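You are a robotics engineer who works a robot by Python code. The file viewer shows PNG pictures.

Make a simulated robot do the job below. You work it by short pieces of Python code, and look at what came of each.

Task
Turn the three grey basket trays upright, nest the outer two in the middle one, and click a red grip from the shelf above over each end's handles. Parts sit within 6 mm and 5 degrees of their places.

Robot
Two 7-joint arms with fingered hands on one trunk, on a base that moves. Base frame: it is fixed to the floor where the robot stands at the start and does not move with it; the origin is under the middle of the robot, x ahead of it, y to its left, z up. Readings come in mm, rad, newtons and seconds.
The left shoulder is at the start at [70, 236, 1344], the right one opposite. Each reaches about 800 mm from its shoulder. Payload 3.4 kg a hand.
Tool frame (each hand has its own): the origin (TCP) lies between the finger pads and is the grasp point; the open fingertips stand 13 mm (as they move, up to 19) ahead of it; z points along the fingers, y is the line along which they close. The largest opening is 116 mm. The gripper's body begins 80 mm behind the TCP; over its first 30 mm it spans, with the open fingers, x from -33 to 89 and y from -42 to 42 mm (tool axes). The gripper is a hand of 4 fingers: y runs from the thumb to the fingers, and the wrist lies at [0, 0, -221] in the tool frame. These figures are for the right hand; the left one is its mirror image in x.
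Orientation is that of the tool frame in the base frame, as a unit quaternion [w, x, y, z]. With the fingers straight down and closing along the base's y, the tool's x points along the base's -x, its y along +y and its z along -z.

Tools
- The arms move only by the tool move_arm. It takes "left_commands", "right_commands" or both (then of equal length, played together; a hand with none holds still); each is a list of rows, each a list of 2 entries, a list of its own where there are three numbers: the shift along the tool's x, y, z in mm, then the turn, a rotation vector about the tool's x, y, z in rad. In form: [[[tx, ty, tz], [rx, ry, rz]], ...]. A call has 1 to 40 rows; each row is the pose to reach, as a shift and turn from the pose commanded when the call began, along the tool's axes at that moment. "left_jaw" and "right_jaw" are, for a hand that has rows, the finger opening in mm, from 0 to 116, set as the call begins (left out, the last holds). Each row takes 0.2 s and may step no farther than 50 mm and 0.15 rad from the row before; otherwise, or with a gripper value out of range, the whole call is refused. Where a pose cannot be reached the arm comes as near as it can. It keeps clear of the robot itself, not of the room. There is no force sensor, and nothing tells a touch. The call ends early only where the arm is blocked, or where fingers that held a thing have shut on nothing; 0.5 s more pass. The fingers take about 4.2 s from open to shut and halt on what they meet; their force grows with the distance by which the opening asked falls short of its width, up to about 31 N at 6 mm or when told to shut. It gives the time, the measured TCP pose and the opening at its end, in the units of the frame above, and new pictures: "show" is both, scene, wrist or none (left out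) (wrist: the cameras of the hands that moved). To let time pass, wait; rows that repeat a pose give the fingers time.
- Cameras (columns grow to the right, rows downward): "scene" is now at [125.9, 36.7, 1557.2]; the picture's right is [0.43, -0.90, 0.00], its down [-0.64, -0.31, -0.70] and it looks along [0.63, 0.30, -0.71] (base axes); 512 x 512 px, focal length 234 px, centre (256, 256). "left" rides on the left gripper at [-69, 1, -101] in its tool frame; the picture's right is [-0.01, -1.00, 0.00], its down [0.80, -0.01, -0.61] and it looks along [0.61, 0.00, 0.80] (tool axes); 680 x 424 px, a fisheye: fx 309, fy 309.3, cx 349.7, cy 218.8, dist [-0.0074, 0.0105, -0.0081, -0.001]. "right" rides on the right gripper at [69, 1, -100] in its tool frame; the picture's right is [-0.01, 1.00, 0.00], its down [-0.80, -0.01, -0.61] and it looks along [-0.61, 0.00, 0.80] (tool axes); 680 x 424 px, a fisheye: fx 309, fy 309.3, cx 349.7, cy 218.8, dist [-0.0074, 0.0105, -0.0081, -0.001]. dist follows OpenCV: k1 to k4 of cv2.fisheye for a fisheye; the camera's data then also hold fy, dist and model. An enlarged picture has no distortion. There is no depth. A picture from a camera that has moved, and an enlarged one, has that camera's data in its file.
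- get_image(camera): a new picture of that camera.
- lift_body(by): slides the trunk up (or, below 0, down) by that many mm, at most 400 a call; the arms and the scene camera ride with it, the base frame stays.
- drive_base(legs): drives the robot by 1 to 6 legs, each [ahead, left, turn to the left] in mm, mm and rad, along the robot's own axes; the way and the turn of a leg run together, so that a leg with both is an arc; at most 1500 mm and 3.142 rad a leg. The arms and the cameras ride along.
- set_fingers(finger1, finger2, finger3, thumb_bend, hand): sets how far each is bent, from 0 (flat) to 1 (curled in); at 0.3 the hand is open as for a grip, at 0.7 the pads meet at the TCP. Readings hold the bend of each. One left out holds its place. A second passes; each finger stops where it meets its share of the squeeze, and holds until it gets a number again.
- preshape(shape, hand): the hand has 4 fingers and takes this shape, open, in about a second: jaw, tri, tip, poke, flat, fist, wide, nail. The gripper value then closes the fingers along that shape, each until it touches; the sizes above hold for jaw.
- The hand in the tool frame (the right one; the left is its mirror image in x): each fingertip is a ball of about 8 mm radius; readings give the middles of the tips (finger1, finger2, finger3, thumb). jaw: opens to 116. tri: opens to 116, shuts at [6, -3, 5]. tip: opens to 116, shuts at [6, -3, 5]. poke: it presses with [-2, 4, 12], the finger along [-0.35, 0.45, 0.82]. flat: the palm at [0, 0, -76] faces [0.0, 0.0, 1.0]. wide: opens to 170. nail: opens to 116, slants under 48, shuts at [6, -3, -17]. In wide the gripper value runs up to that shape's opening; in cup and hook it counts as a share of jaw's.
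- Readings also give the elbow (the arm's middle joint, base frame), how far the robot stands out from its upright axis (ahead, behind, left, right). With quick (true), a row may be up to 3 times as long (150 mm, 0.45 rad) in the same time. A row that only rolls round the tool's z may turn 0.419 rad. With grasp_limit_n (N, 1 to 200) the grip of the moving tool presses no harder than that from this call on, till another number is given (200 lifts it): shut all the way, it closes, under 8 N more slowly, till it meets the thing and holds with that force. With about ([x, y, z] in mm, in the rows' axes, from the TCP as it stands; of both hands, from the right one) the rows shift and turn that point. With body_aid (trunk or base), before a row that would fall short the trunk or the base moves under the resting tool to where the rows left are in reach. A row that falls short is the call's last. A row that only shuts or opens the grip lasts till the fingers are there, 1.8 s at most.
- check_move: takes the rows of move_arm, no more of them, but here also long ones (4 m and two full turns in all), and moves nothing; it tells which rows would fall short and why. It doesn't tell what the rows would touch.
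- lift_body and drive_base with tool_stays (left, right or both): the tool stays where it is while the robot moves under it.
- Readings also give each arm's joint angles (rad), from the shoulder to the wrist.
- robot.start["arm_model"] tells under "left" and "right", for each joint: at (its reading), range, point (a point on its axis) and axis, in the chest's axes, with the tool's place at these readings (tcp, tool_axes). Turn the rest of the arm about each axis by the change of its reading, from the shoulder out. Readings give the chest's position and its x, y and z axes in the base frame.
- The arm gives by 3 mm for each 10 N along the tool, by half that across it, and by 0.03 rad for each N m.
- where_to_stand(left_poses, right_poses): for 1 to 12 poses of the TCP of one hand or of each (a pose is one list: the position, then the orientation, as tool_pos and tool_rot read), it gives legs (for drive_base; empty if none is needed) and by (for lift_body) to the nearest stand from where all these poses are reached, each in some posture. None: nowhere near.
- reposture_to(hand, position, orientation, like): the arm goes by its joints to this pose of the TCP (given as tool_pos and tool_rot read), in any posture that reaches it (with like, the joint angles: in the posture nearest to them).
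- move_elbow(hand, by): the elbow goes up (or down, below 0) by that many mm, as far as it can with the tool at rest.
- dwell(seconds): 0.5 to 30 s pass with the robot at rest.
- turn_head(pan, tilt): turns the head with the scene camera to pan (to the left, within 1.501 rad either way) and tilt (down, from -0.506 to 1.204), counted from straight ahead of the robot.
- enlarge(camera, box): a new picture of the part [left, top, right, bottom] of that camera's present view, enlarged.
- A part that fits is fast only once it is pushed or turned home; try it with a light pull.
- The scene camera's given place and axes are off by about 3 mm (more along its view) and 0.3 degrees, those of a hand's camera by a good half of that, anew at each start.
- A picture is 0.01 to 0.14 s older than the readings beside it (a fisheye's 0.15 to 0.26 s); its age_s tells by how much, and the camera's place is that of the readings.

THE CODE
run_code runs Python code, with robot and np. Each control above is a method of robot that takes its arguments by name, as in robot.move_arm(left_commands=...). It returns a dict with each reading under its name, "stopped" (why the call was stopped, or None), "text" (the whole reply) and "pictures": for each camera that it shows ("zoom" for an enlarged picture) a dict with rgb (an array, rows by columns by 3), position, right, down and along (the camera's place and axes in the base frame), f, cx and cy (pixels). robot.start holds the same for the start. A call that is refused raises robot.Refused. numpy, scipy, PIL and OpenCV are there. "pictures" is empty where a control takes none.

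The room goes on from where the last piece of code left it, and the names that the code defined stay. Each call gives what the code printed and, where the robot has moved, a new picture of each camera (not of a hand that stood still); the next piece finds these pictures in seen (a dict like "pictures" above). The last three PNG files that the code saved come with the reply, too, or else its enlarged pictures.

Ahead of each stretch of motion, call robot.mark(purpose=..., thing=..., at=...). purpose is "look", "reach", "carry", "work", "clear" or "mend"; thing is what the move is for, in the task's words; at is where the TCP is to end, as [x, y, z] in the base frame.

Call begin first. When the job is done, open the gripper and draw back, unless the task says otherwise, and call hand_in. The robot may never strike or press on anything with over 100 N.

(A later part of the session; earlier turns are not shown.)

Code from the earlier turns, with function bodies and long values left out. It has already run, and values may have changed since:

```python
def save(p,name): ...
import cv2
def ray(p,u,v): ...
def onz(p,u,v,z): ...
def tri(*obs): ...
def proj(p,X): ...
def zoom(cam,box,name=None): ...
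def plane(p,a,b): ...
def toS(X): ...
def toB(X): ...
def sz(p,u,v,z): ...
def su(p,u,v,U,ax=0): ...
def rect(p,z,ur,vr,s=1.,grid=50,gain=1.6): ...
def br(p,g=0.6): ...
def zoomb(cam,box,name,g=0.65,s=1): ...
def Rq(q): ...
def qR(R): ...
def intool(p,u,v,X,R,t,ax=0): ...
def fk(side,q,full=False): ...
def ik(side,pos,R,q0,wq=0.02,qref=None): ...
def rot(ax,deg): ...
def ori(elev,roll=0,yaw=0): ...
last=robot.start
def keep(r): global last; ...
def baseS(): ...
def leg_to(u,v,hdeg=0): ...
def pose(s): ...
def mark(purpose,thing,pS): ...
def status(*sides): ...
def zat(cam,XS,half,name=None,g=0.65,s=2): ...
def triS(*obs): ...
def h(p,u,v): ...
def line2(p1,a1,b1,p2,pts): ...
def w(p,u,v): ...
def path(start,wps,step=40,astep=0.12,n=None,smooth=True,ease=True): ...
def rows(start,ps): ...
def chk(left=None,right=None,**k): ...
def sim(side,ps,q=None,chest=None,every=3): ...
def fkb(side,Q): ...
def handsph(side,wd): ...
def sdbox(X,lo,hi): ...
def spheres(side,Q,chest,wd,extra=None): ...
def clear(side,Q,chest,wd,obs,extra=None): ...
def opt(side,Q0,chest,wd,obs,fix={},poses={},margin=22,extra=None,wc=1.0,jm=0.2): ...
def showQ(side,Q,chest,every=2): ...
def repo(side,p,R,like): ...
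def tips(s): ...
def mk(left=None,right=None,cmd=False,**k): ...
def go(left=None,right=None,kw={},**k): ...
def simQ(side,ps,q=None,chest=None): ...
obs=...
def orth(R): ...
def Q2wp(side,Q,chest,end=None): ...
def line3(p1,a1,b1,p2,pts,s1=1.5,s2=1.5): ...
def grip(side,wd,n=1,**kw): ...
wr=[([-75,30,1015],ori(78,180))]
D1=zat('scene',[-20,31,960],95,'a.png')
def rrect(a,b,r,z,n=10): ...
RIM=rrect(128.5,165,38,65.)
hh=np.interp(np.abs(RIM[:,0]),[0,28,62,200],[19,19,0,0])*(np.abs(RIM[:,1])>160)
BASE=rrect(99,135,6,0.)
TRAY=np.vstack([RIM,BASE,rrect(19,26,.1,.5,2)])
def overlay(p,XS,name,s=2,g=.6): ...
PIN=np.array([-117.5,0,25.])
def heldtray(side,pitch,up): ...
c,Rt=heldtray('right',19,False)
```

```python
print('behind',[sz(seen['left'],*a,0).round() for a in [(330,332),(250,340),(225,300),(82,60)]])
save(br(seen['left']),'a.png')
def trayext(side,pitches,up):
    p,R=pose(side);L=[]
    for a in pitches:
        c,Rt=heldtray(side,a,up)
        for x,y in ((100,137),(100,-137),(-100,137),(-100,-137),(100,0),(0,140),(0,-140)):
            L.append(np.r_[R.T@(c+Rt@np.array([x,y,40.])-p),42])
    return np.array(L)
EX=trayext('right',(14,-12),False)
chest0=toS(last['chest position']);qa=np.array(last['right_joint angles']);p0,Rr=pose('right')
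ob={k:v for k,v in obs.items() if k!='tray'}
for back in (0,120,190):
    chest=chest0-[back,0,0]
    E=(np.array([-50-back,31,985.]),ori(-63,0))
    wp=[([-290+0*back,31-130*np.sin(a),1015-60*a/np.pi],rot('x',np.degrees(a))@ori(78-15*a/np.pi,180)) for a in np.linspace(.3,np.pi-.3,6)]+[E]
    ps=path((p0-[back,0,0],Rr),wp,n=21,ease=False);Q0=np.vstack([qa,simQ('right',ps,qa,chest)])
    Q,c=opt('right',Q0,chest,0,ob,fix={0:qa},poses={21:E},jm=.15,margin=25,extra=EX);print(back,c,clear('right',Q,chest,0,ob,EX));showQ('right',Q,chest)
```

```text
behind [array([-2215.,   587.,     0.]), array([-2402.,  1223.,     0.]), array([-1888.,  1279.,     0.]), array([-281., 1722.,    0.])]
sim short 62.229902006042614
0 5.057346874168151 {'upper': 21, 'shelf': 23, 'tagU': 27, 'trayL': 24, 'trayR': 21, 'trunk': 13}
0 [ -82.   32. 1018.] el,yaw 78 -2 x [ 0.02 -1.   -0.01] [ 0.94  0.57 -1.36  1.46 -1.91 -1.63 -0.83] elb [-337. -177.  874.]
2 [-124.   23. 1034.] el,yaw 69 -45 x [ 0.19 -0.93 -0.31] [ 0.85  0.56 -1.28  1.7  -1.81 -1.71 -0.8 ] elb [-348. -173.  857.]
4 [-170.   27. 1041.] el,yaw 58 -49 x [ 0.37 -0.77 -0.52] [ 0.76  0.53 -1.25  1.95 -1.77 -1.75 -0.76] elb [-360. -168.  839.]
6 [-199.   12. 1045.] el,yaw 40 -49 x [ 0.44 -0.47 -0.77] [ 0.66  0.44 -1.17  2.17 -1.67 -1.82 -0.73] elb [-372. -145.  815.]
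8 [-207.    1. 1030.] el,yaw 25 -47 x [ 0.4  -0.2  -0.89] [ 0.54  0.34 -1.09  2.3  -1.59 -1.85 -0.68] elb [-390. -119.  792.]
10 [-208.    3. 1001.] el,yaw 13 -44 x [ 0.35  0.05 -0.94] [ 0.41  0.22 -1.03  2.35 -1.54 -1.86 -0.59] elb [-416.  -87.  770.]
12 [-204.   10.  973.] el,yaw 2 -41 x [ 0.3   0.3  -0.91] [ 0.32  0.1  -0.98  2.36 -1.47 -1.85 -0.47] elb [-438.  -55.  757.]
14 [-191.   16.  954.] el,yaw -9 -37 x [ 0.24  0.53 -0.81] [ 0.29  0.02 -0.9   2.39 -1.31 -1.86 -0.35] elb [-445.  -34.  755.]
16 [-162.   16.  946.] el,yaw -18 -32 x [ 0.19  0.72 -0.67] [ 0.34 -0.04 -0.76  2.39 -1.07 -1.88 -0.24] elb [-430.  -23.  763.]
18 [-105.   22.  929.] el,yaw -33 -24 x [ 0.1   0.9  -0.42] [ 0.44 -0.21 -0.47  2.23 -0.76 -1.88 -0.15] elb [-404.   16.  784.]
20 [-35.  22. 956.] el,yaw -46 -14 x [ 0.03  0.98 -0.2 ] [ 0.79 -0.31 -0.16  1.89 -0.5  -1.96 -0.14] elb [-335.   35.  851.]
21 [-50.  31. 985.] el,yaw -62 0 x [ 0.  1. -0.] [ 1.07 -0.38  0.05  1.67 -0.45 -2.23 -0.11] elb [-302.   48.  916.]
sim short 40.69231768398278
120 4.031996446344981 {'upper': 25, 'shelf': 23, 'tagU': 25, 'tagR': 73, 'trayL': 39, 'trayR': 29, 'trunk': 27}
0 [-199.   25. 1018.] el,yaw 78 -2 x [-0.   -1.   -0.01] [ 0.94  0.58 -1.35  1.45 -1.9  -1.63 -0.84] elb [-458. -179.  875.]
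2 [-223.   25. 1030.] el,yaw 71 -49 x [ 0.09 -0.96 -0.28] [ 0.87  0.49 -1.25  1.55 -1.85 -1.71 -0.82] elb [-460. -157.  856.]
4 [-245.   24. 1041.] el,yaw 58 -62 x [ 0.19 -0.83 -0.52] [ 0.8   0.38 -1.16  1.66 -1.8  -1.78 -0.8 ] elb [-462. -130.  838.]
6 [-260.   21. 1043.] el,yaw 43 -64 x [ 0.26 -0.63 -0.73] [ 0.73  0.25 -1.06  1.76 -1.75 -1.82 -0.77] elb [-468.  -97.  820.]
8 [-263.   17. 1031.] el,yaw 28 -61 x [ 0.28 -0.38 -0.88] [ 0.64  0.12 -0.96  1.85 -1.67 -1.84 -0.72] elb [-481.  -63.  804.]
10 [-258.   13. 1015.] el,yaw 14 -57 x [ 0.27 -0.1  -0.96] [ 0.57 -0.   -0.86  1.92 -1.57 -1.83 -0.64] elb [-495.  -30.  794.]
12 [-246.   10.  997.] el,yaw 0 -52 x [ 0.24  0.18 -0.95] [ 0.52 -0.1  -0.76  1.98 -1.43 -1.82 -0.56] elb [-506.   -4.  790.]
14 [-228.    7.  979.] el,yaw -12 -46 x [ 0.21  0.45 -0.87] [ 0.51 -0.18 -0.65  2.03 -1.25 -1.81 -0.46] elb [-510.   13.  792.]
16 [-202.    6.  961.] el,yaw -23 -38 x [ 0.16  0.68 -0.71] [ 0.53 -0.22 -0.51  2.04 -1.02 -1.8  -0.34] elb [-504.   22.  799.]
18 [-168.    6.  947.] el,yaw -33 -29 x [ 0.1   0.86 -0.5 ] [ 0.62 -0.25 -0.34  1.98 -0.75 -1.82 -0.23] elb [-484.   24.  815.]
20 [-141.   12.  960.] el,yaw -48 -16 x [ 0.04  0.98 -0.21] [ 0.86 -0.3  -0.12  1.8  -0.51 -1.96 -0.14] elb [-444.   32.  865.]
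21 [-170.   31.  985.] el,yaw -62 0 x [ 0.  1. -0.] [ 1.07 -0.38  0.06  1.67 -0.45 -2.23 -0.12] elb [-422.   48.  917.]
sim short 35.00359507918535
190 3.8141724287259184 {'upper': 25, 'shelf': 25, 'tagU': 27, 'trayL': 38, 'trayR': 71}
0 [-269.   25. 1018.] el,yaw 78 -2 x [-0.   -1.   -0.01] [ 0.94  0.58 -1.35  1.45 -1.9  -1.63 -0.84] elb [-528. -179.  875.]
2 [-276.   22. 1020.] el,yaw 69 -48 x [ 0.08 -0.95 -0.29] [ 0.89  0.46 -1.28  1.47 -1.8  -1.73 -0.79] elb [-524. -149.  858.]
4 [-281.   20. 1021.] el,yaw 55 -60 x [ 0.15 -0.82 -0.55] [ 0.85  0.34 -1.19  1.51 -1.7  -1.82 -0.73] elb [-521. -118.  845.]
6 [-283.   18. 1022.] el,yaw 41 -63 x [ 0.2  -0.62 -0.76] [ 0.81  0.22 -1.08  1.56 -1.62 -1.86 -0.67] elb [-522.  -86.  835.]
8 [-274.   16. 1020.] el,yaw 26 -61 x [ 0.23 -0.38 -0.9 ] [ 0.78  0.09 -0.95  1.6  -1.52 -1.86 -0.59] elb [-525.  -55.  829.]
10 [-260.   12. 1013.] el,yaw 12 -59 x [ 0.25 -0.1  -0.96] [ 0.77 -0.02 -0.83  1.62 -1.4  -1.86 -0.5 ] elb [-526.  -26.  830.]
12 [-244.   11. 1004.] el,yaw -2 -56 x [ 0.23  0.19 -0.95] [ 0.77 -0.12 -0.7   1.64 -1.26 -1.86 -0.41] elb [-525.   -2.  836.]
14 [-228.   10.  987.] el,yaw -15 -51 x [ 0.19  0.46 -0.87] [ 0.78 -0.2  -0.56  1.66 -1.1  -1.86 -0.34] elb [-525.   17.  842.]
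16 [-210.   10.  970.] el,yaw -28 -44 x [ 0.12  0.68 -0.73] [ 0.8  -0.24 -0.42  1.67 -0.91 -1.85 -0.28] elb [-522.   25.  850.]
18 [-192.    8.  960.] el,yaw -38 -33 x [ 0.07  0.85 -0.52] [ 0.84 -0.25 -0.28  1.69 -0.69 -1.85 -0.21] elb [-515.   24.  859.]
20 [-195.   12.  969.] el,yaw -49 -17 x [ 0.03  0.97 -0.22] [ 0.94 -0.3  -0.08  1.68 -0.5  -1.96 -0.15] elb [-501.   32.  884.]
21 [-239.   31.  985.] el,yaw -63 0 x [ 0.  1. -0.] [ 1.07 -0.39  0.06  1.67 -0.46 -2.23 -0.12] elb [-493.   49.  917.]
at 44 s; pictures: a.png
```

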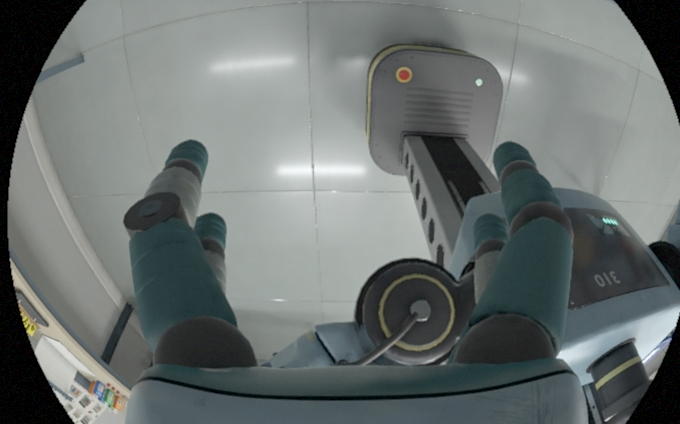

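```python
back=200;chest=chest0-[back,0,0]
for el,zE,vE,uE in ((-58,965,31,-250),(-62,955,31,-240)):
    E=(np.array([uE,vE,zE*1.]),ori(el,0))
    qb=ik('right',E[0]-chest,E[1],np.array([1.6,.7,-1.2,1.7,1.0,-1.7,1.0]))[0];print(qb)
    Q0=np.linspace(qa,qb,22)
    Q,c=opt('right',Q0,chest,0,ob,fix={0:qa},poses={21:E},jm=.22,margin=30,extra=EX,wc=.6);print(back,c,clear('right',Q,chest,0,ob,EX));showQ('right',Q,chest)
    wr=Q2wp('right',Q,chest0,(E[0]+[back,0,0],E[1]));chk(right=wr,step=30,astep=.11)
```

```text
[ 1.571  0.685 -1.138  1.791  1.168 -1.712  0.983]
200 0.8187439795716002 {'upper': 30, 'shelf': 30, 'tagU': 46, 'trayL': 47}
0 [-279.   25. 1018.] el,yaw 78 -2 x [-0.   -1.   -0.01] [ 0.94  0.58 -1.35  1.45 -1.9  -1.63 -0.84] elb [-538. -180.  875.]
2 [-283.   14. 1026.] el,yaw 66 -33 x [ 0.17 -0.94 -0.29] [ 0.94  0.58 -1.36  1.62 -1.67 -1.69 -0.74] elb [-538. -179.  874.]
4 [-280.    4. 1029.] el,yaw 51 -37 x [ 0.3  -0.77 -0.56] [ 0.96  0.58 -1.35  1.78 -1.43 -1.73 -0.62] elb [-536. -179.  877.]
6 [-269.   -5. 1028.] el,yaw 37 -36 x [ 0.34 -0.53 -0.78] [ 0.98  0.59 -1.32  1.91 -1.17 -1.76 -0.47] elb [-533. -181.  884.]
8 [-257.  -11. 1024.] el,yaw 24 -33 x [ 0.33 -0.24 -0.91] [ 1.02  0.6  -1.26  2.02 -0.89 -1.78 -0.31] elb [-530. -185.  895.]
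10 [-242.  -13. 1010.] el,yaw 11 -29 x [ 0.24  0.04 -0.97] [ 1.06  0.62 -1.21  2.08 -0.59 -1.79 -0.13] elb [-527. -191.  906.]
12 [-231.  -11.  994.] el,yaw -2 -25 x [ 0.12  0.32 -0.94] [ 1.11  0.64 -1.15  2.1  -0.29 -1.79  0.06] elb [-523. -195.  920.]
14 [-224.   -6.  980.] el,yaw -14 -22 x [ 0.    0.57 -0.82] [ 1.18  0.65 -1.1   2.08  0.02 -1.79  0.25] elb [-519. -198.  937.]
16 [-223.    2.  969.] el,yaw -27 -19 x [-0.08  0.77 -0.63] [ 1.26  0.65 -1.06  2.03  0.33 -1.79  0.45] elb [-513. -198.  955.]
18 [-228.   12.  964.] el,yaw -39 -14 x [-0.1   0.92 -0.38] [ 1.34  0.64 -1.02  1.95  0.63 -1.79  0.65] elb [-509. -197.  975.]
20 [-240.   25.  963.] el,yaw -52 -6 x [-0.05  0.99 -0.12] [ 1.42  0.64 -1.    1.85  0.93 -1.79  0.84] elb [-506. -196.  994.]
21 [-250.   31.  965.] el,yaw -58 0 x [-0.  1. -0.] [ 1.46  0.64 -1.    1.79  1.08 -1.8   0.94] elb [-505. -196. 1002.]
[33] every row is in reach
right fingertips at the last pose, as now bent (base frame): [[383.0, 186.0, 964.0], [396.0, 151.0, 964.0], [387.0, 147.0, 957.0], [373.0, 183.0, 958.0]]
[ 1.568  0.641 -1.145  1.687  1.195 -1.724  0.933]
200 0.8394468408642543 {'upper': 30, 'shelf': 30, 'tagU': 30, 'trayL': 51, 'trayR': 61}
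0 [-279.   25. 1018.] el,yaw 78 -2 x [-0.   -1.   -0.01] [ 0.94  0.58 -1.35  1.45 -1.9  -1.63 -0.84] elb [-538. -180.  875.]
2 [-268.    6. 1038.] el,yaw 67 -40 x [ 0.2  -0.93 -0.31] [ 0.98  0.54 -1.33  1.51 -1.67 -1.7  -0.65] elb [-529. -168.  879.]
4 [-254.  -12. 1051.] el,yaw 53 -49 x [ 0.36 -0.73 -0.58] [ 1.02  0.5  -1.3   1.6  -1.43 -1.75 -0.46] elb [-520. -160.  887.]
6 [-236.  -25. 1046.] el,yaw 39 -47 x [ 0.44 -0.44 -0.78] [ 1.05  0.49 -1.26  1.68 -1.17 -1.78 -0.27] elb [-515. -158.  893.]
8 [-218.  -34. 1024.] el,yaw 24 -42 x [ 0.43 -0.12 -0.9 ] [ 1.06  0.52 -1.23  1.77 -0.89 -1.79 -0.08] elb [-515. -164.  899.]
10 [-206.  -38. 1000.] el,yaw 10 -37 x [ 0.35  0.19 -0.92] [ 1.09  0.56 -1.2   1.86 -0.6  -1.79  0.12] elb [-516. -174.  908.]
12 [-203.  -34.  977.] el,yaw -3 -32 x [ 0.25  0.47 -0.85] [ 1.13  0.6  -1.17  1.93 -0.31 -1.79  0.31] elb [-517. -185.  920.]
14 [-204.  -25.  958.] el,yaw -16 -28 x [ 0.14  0.69 -0.72] [ 1.18  0.63 -1.14  1.96  0.   -1.79  0.48] elb [-516. -192.  935.]
16 [-208.  -12.  951.] el,yaw -29 -24 x [ 0.05  0.84 -0.54] [ 1.27  0.63 -1.1   1.94  0.32 -1.79  0.63] elb [-511. -194.  956.]
18 [-216.    4.  949.] el,yaw -42 -18 x [-0.01  0.94 -0.33] [ 1.36  0.62 -1.06  1.86  0.65 -1.79  0.75] elb [-505. -192.  977.]
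20 [-230.   22.  951.] el,yaw -56 -8 x [-0.02  0.99 -0.11] [ 1.44  0.61 -1.03  1.75  0.96 -1.79  0.85] elb [-501. -189.  996.]
21 [-240.   31.  955.] el,yaw -62 0 x [-0.  1. -0.] [ 1.47  0.6  -1.02  1.69  1.11 -1.79  0.9 ] elb [-500. -187. 1005.]
[32] every row is in reach
right fingertips at the last pose, as now bent (base frame): [[392.0, 189.0, 954.0], [406.0, 154.0, 954.0], [396.0, 151.0, 947.0], [382.0, 186.0, 948.0]]
at 44 s; pictures: scene
```

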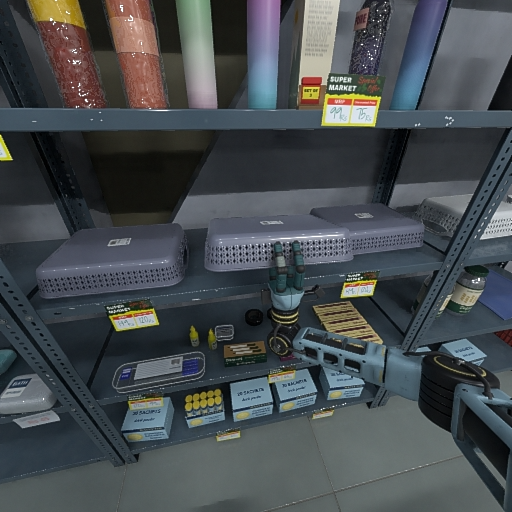

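```python
mark('carry','middle grey basket tray',[-285,30,1015])
r=keep(robot.drive_base(legs=[leg_to(-822,185)]));status('right')
print(last['right_fingertips'])
assert not r['stopped']
chest=toS(last['chest position']);qa=np.array(last['right_joint angles'])
E=(np.array([-245,36,965.]),ori(-59,0))
qb=ik('right',E[0]-chest,E[1],np.array([1.6,.7,-1.2,1.7,1.0,-1.7,1.0]))[0]
Q,c=opt('right',np.linspace(qa,qb,22),chest,0,ob,fix={0:qa},poses={21:E},jm=.22,margin=32,extra=EX,wc=.6);print(c,clear('right',Q,chest,0,ob,EX))
QFLIP=Q.copy()
def Q2wp(side,Q,chest,end=None):
    p,R,_=fkb(side,Q);off=pose(side)[0]-(p[0]+chest);n=len(Q)-1
    L=[(p[i]+chest+off*(1-i/n),orth(R[i])) for i in range(1,len(Q))]
    if end is not None: L[-1]=end
    return L
wr=Q2wp('right',Q,chest,E);r=chk(right=wr,step=30,astep=.11)
if 'every row is in reach' in r['text']:
    mark('work','middle grey basket tray',E[0])
    go(right=wr,step=30,astep=.11);print(last['right_fingertips'],last['right_bend'])
D1=zat('scene',[-120,31,960],150,'a.png')
```

```text
t 46.0 base [-822.322  182.773    0.101] chest [-819.892  184.893 1013.4  ]
right [-287.556   29.358 1015.   ] z [ 0.211 -0.008  0.977] y [ 0.977  0.002 -0.211] w 1.6 q [0.942, 0.574, -1.349, 1.433, -1.909, -1.641, -0.833] elb [-550.076 -175.776  871.5  ]
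[[19.0, 5.2, 2.9], [-18.5, 4.8, 3.8], [-19.1, -7.1, 5.5], [19.5, -8.4, 2.7]]
0.8058458755999994 {'upper': 32, 'shelf': 32, 'tagU': 48, 'trayL': 32, 'trayR': 76}
[32] every row is in reach
right fingertips at the last pose, as now bent (base frame): [[196.0, 126.0, 966.0], [209.0, 90.0, 965.0], [200.0, 87.0, 958.0], [185.0, 122.0, 959.0]]
t 53.5 base [-822.322  182.773    0.101] chest [-819.637  185.017 1013.1  ]
right [-245.727   36.11   965.9  ] z [ 0.513  0.001 -0.859] y [ 0.859 -0.     0.513] w 2.3 q [1.223, 0.384, -0.635, 1.703, 0.737, -2.012, 0.719] elb [-501.047 -137.015  945.5  ]
  rows 32 err right [-0.727  0.11   0.9  ] [0.03  0.153 0.018]
[[19.2, 5.7, 4.7], [-19.0, 7.9, 5.3], [-18.6, -3.6, 2.2], [18.6, -5.4, 2.1]] [0.71, 0.7, 0.72, 0.69]
at 54 s; pictures: scene, right, left, a.png
```

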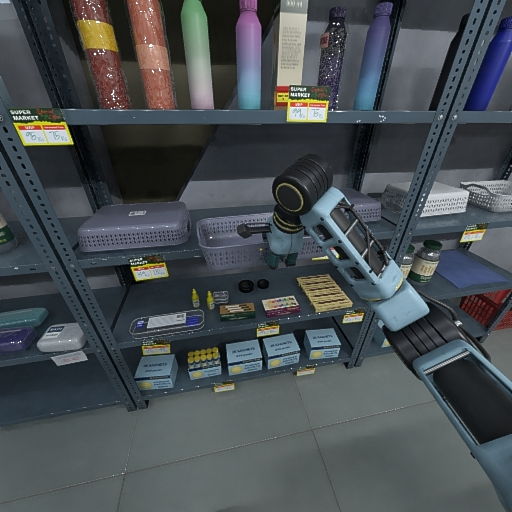

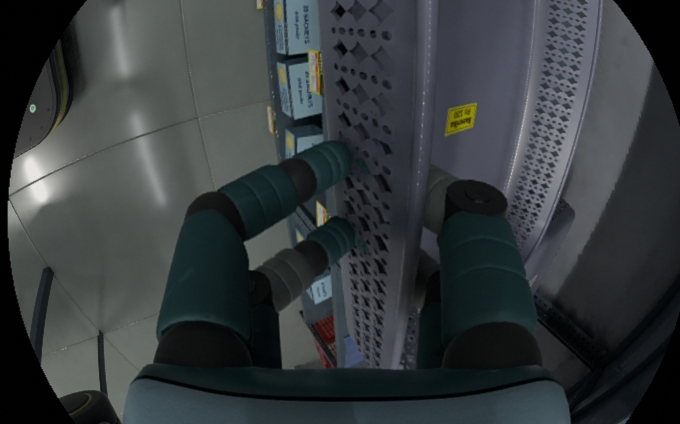

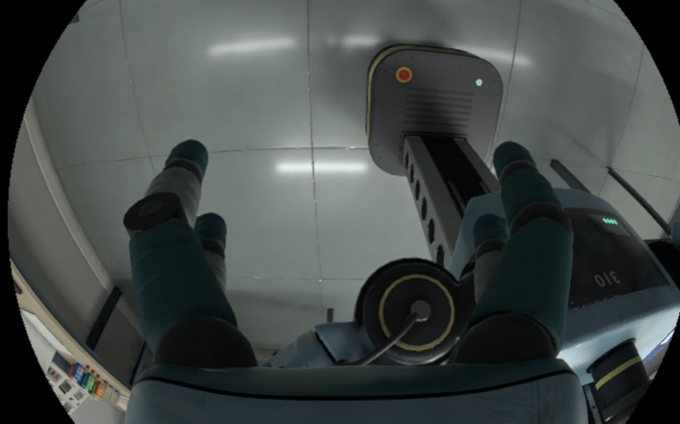

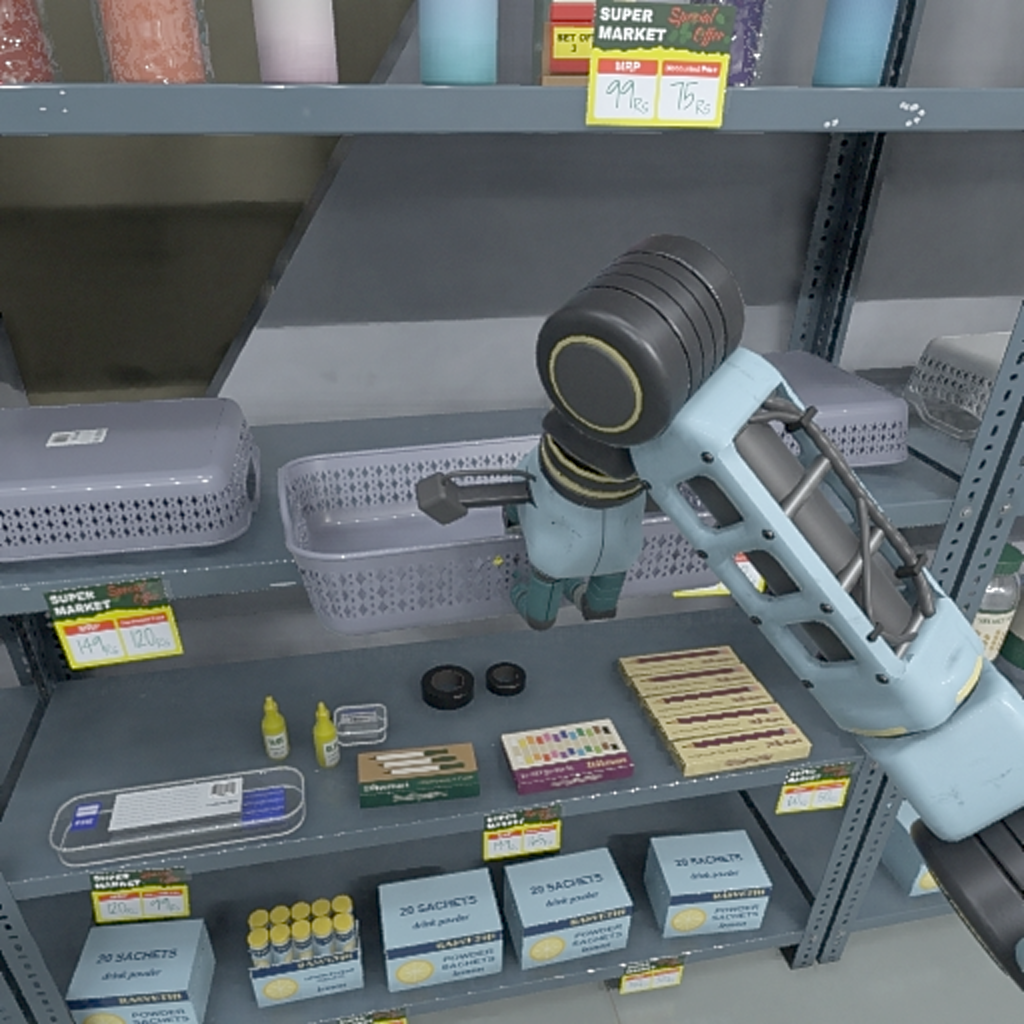

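```python
for a in (-8,-4,0,4):
    c,Rt=heldtray('right',a,True);X=TRAY@Rt.T+c
    print(a,proj(seen['right'],toB(c+Rt@[-4,0,5])),proj(seen['right'],toB(c+Rt@[127,0,65])),X[:,2].min())
XS=[]
for a in (0,-5):
    c,Rt=heldtray('right',a,True);XS.append(RIM@Rt.T+c)
overlay(seen['right'],XS,'a.png',1.5,.7);overlay(D1,XS,'b.png')
ps=path((fk('right',QFLIP[0])[0]+chest,orth(fk('right',QFLIP[0])[1])),wr,n=32);print(simQ('right',ps,QFLIP[0])[-1],last['right_joint angles'])
ql=np.array(last['left_joint angles'])
Q=np.linspace(ql,[1.3,.75,-1.0,2.1,-2.2,1.6,-0.45],14);showQ('left',Q,np.zeros(3))
Q2=simQ('left',Q2wp('left',Q,chest));showQ('left',Q2,np.zeros(3))
```

```text
-8 [[501.925 145.122]] [[640.154 164.552]] 940.2838284235701
-4 [[491.722 140.436]] [[625.556 154.452]] 938.8172212821188
0 [[481.392 136.154]] [[610.762 145.168]] 937.4658277743481
4 [[470.95  132.264]] [[595.816 136.649]] 922.4244499522493
sim short 17.961967523842475
[ 0.911 -0.381  0.008  1.735 -0.42  -1.987 -0.082] [1.223, 0.384, -0.635, 1.703, 0.737, -2.012, 0.719]
0 [235. 287.  60.] el,yaw -90 -49 x [-1. -0. -0.] [ 0.51  2.18  0.35  2.13 -0.56  1.91 -0.88] elb [ 10. 453. 158.]
2 [282. 328.  33.] el,yaw -81 -34 x [-0.98 -0.13 -0.11] [ 0.63  1.96  0.14  2.12 -0.81  1.86 -0.81] elb [ 26. 486. 105.]
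4 [333. 346.  -4.] el,yaw -75 -31 x [-0.96 -0.23 -0.18] [ 0.75  1.74 -0.07  2.12 -1.07  1.81 -0.75] elb [ 58. 504.  53.]
6 [387. 338. -41.] el,yaw -71 -27 x [-0.93 -0.27 -0.25] [ 0.88  1.52 -0.27  2.12 -1.32  1.76 -0.68] elb [102. 507.   8.]
8 [441. 302. -70.] el,yaw -67 -21 x [-0.91 -0.26 -0.33] [ 1.    1.3  -0.48  2.11 -1.57  1.72 -0.62] elb [153. 495. -24.]
10 [488. 241. -85.] el,yaw -61 -15 x [-0.88 -0.2  -0.44] [ 1.12  1.08 -0.69  2.11 -1.82  1.67 -0.55] elb [208. 467. -42.]
12 [521. 162. -84.] el,yaw -53 -12 x [-0.8  -0.09 -0.59] [ 1.24  0.86 -0.9   2.1  -2.07  1.62 -0.48] elb [258. 427. -46.]
13 [529. 117. -78.] el,yaw -47 -11 x [-0.74 -0.03 -0.67] [ 1.3   0.75 -1.    2.1  -2.2   1.6  -0.45] elb [280. 403. -42.]
0 [259. 312.  47.] el,yaw -85 -35 x [-1.   -0.07 -0.06] [ 0.58  2.08  0.22  2.12 -0.69  1.88 -0.87] elb [ 14. 470. 133.]
2 [308. 342.  14.] el,yaw -78 -33 x [-0.97 -0.19 -0.15] [ 0.7   1.96 -0.03  2.12 -0.89  1.76 -0.85] elb [ 23. 488.  98.]
4 [361. 347. -23.] el,yaw -73 -29 x [-0.94 -0.25 -0.21] [ 0.63  1.89 -0.11  2.11 -1.05  1.58 -0.82] elb [ 42. 495.  84.]
6 [415. 324. -57.] el,yaw -69 -24 x [-0.92 -0.27 -0.28] [ 0.24  1.92  0.1   2.11 -1.13  1.31 -0.78] elb [ 72. 490. 102.]
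8 [466. 275. -80.] el,yaw -64 -18 x [-0.9  -0.23 -0.38] [-0.13  2.13  0.32  2.11 -1.17  0.99 -0.68] elb [114. 462. 149.]
10 [507. 204. -87.] el,yaw -57 -13 x [-0.85 -0.15 -0.51] [-0.34  2.4   0.47  2.1  -1.29  0.74 -0.47] elb [160. 411. 190.]
12 [529. 117. -78.] el,yaw -47 -11 x [-0.74 -0.03 -0.67] [-0.55  2.55  0.74  2.1  -1.67  0.75 -0.11] elb [209. 372. 192.]
at 54 s; pictures: a.png, b.png
```

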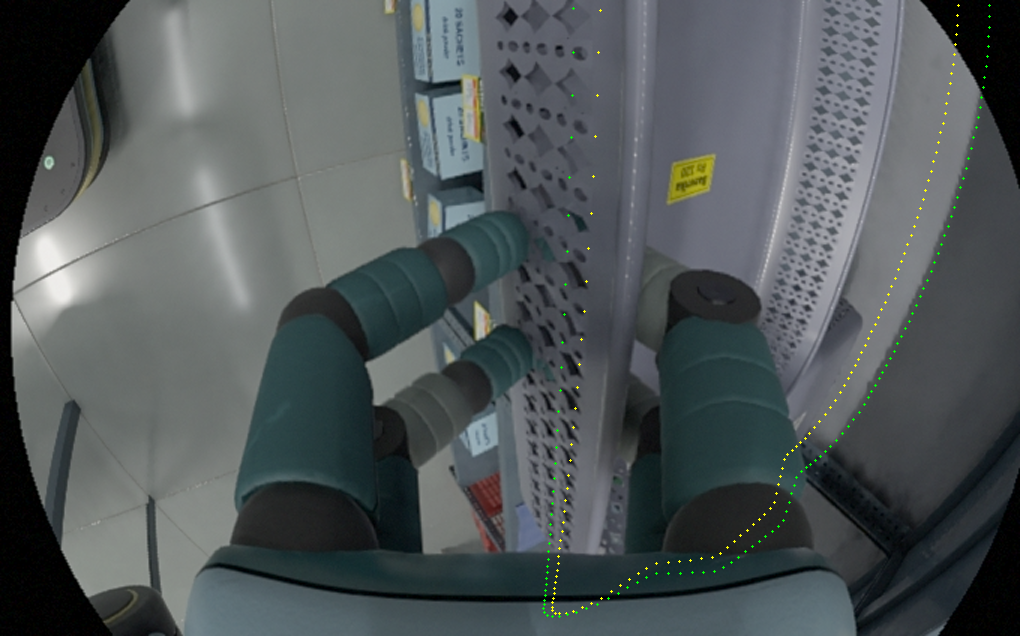

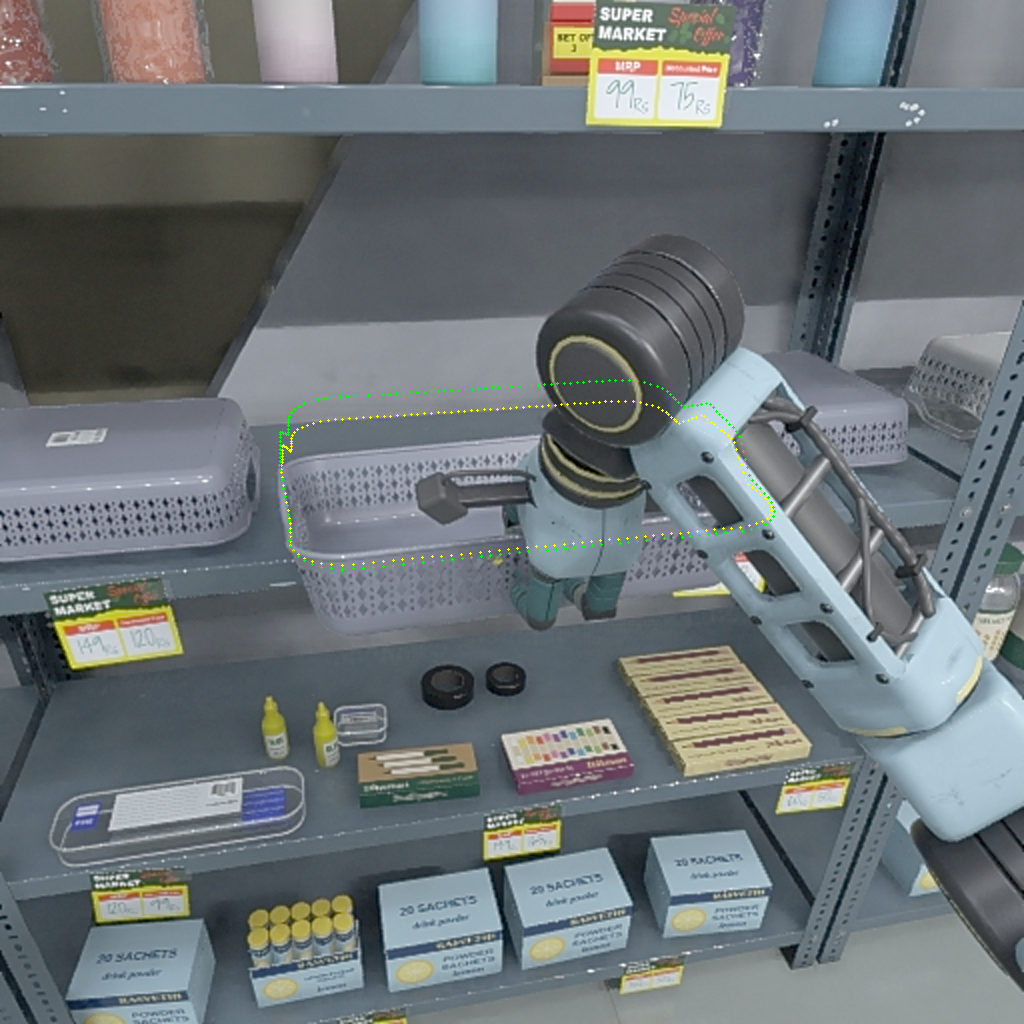

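```python
chest=toS(last['chest position'])
A=(chest+[440,300,0],ori(-62,270,-5))
qa,e1,e2=ik('left',A[0]-chest,A[1],np.array([1.3,1.15,-.8,2.1,-1.7,1.6,-.6]));print(qa,e1,e2)
mark('reach','left grey basket tray',A[0])
try:
    repo('left',A[0],A[1],qa);status('right');print(last['right_fingertips'])
except robot.Refused as e: print('refused',e)
```

```text
[ 1.433  1.242 -0.725  2.089 -1.585  1.85  -0.881] 0.005795075303469332 0.002341377464275556
t 55.6 base [-822.322  182.773    0.101] chest [-819.149  186.117 1012.9  ]
left [-380.508  485.067 1012.9  ] z [ 0.465 -0.043 -0.884] y [ 0.085  0.996 -0.004] w 115.9 q [1.489, 1.251, -0.777, 2.094, -1.566, 1.84, -0.866] elb [-647.994  672.591 1023.8  ]
t 55.6 base [-822.322  182.773    0.101] chest [-819.149  186.117 1012.9  ]
right [-246.199   36.274  965.6  ] z [ 0.515  0.001 -0.857] y [0.857 0.002 0.515] w 1.4 q [1.22, 0.387, -0.635, 1.71, 0.737, -2.012, 0.721] elb [-495.479 -136.831  945.1  ]
[[19.2, 5.7, 4.7], [-18.9, 9.1, 4.6], [-18.6, -3.6, 2.2], [17.4, -6.1, 1.7]]
at 56 s; pictures: scene, left
```

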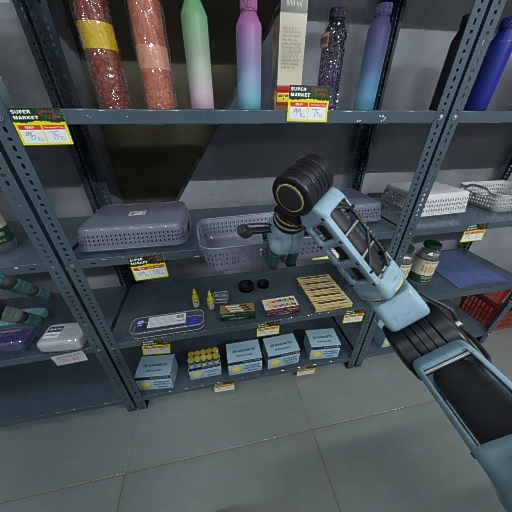

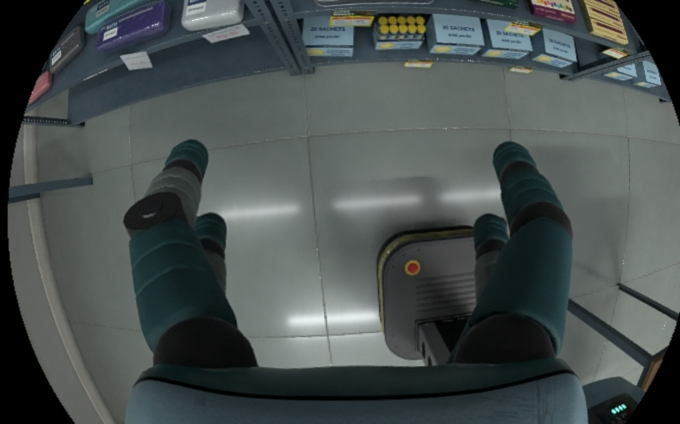

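```python
mark('carry','middle grey basket tray',[45,42,892])
wl=[([-250,425,1005],ori(-49,270))];wr=[([-315,42,940],ori(-52,0))]
r=chk(left=wl,right=wr,step=30)
assert 'every row is in reach' in r['text']
go(left=wl,right=wr,step=30)
D1=zat('scene',[-200,80,940],160)
c,Rt=heldtray('right',1,True);overlay(D1,[RIM@Rt.T+c],'a.png')
r=keep(robot.drive_base(legs=[leg_to(-462,183)]));status()
D1=zat('scene',[150,60,930],100)
XS=[]
for a in (0,4):
    c,Rt=heldtray('right',a,True);XS.append(RIM@Rt.T+c)
overlay(D1,XS,'b.png')
```

```text
[6, 6] every row is in reach
left fingertips at the last pose, as now bent (base frame): [[61.0, 541.0, 1014.0], [34.0, 531.0, 989.0], [77.0, 407.0, 989.0], [104.0, 416.0, 1014.0]]
right fingertips at the last pose, as now bent (base frame): [[131.0, 110.0, 940.0], [145.0, 74.0, 941.0], [135.0, 71.0, 935.0], [121.0, 105.0, 935.0]]
t 57.6 base [-822.322  182.773    0.101] chest [-818.997  185.641 1013.4  ]
left [-249.377  425.24  1004.   ] z [ 0.659  0.    -0.752] y [0.006 1.    0.005] w 115.9 q [1.484, 0.915, -0.953, 1.881, -2.028, 1.641, -0.78] elb [-568.312  625.867 1013.9  ]
right [-314.924   41.084  940.6  ] z [ 0.614  0.002 -0.79 ] y [ 0.79  -0.003  0.614] w 1.4 q [1.225, 0.679, -0.848, 2.143, 0.911, -1.895, 1.072] elb [-532.695 -204.677  953.   ]
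  rows 6 err left [ 0.623  0.24  -1.   ] [ 0.302 -0.258 -0.334]
  rows 6 err right [ 0.076 -0.916  0.6  ] [ 0.171  0.14  -0.068]
t 60.6 base [-456.608  182.7      0.159] chest [-453.091  185.818 1012.8  ]
left [ 114.968  427.018 1003.4  ] z [ 0.656  0.001 -0.755] y [0.006 1.    0.006] w 115.9 q [1.484, 0.915, -0.953, 1.881, -2.028, 1.641, -0.78] elb [-202.841  626.618 1010.7  ]
right [ 52.197  42.322 940.5  ] z [ 0.613 -0.001 -0.79 ] y [ 0.79  -0.001  0.613] w 0.8 q [1.225, 0.677, -0.848, 2.142, 0.911, -1.895, 1.072] elb [-166.214 -204.065  953.3  ]
at 61 s; pictures: scene, right, left, a.png, b.png
```

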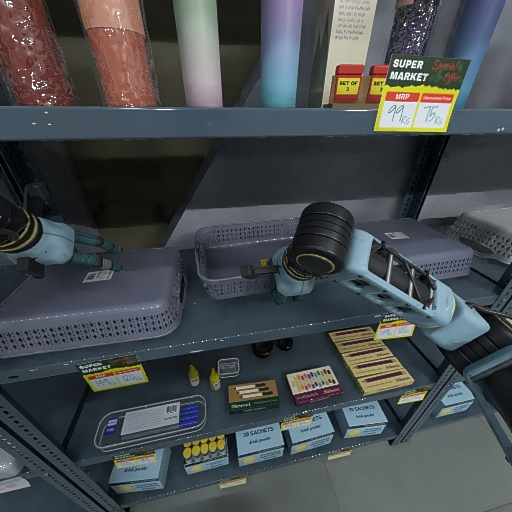

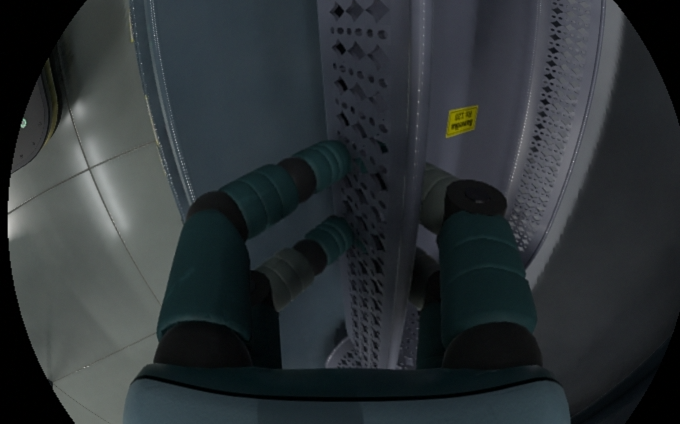

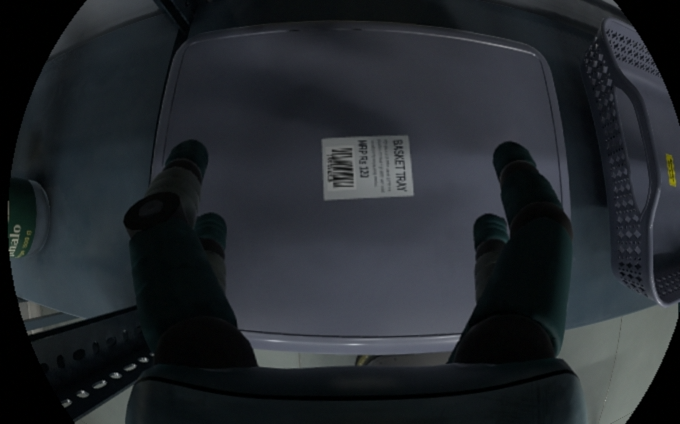

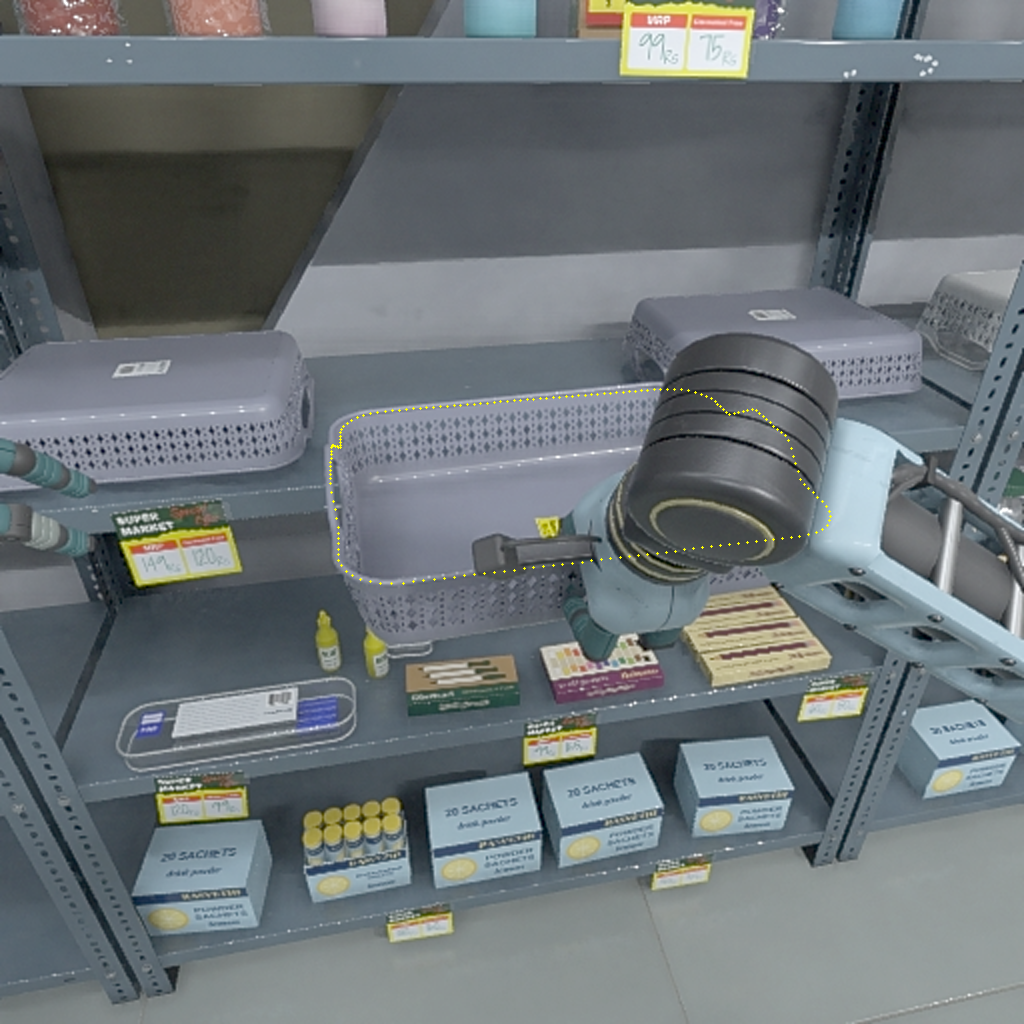

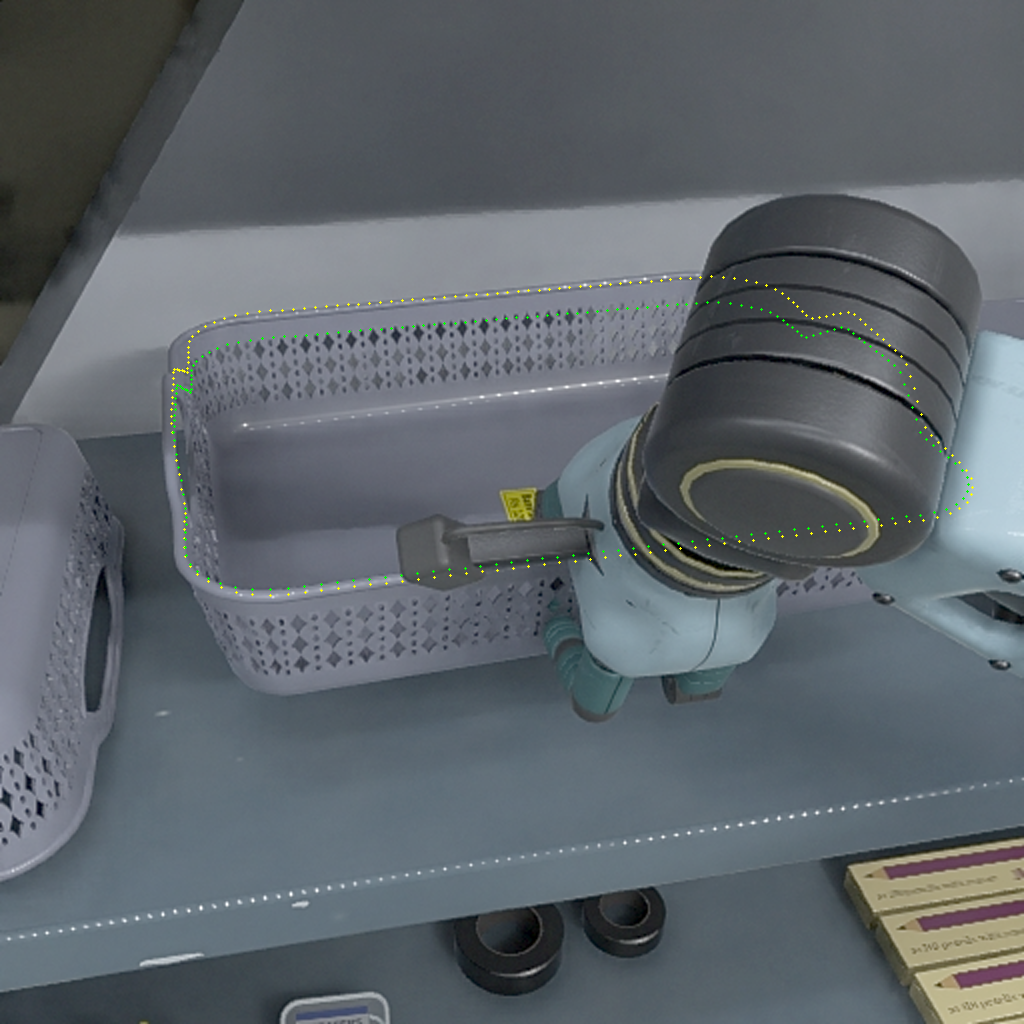

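```python
WL=zoomb('left',[290,100,450,240],'b.png',g=.6,s=1.5)
W=seen['left'];lab=np.array([sz(W,*a,949.5) for a in [(321,138),(409,135),(414,195),(324,200)]]);print(lab,lab.mean(0))
go(right=[([50,42,905],ori(-52,0)),([50,42,892.5],ori(-52,0))],step=12)
D1=zat('scene',[150,60,900],100)
c,Rt=heldtray('right',0,True);overlay(D1,[RIM@Rt.T+c],'a.png');print(c)
```

```text
[[159.647 443.814 949.5  ]
 [162.234 390.996 949.5  ]
 [125.529 389.211 949.5  ]
 [122.3   441.36  949.5  ]] [142.428 416.345 949.5  ]
t 62.2 base [-456.608  182.7      0.159] chest [-451.978  186.279 1014.   ]
right [ 48.875  42.205 892.8  ] z [ 0.617  0.003 -0.787] y [ 0.787 -0.001  0.617] w 0.8 q [1.164, 0.768, -0.955, 2.204, 0.857, -1.768, 1.129] elb [-180.348 -221.598  942.9  ]
  rows 5 err right [-1.125  0.205  0.3  ] [ 0.178 -0.121  0.033]
[168.845  42.216 864.653]
at 62 s; pictures: scene, right, b.png, a.png
```

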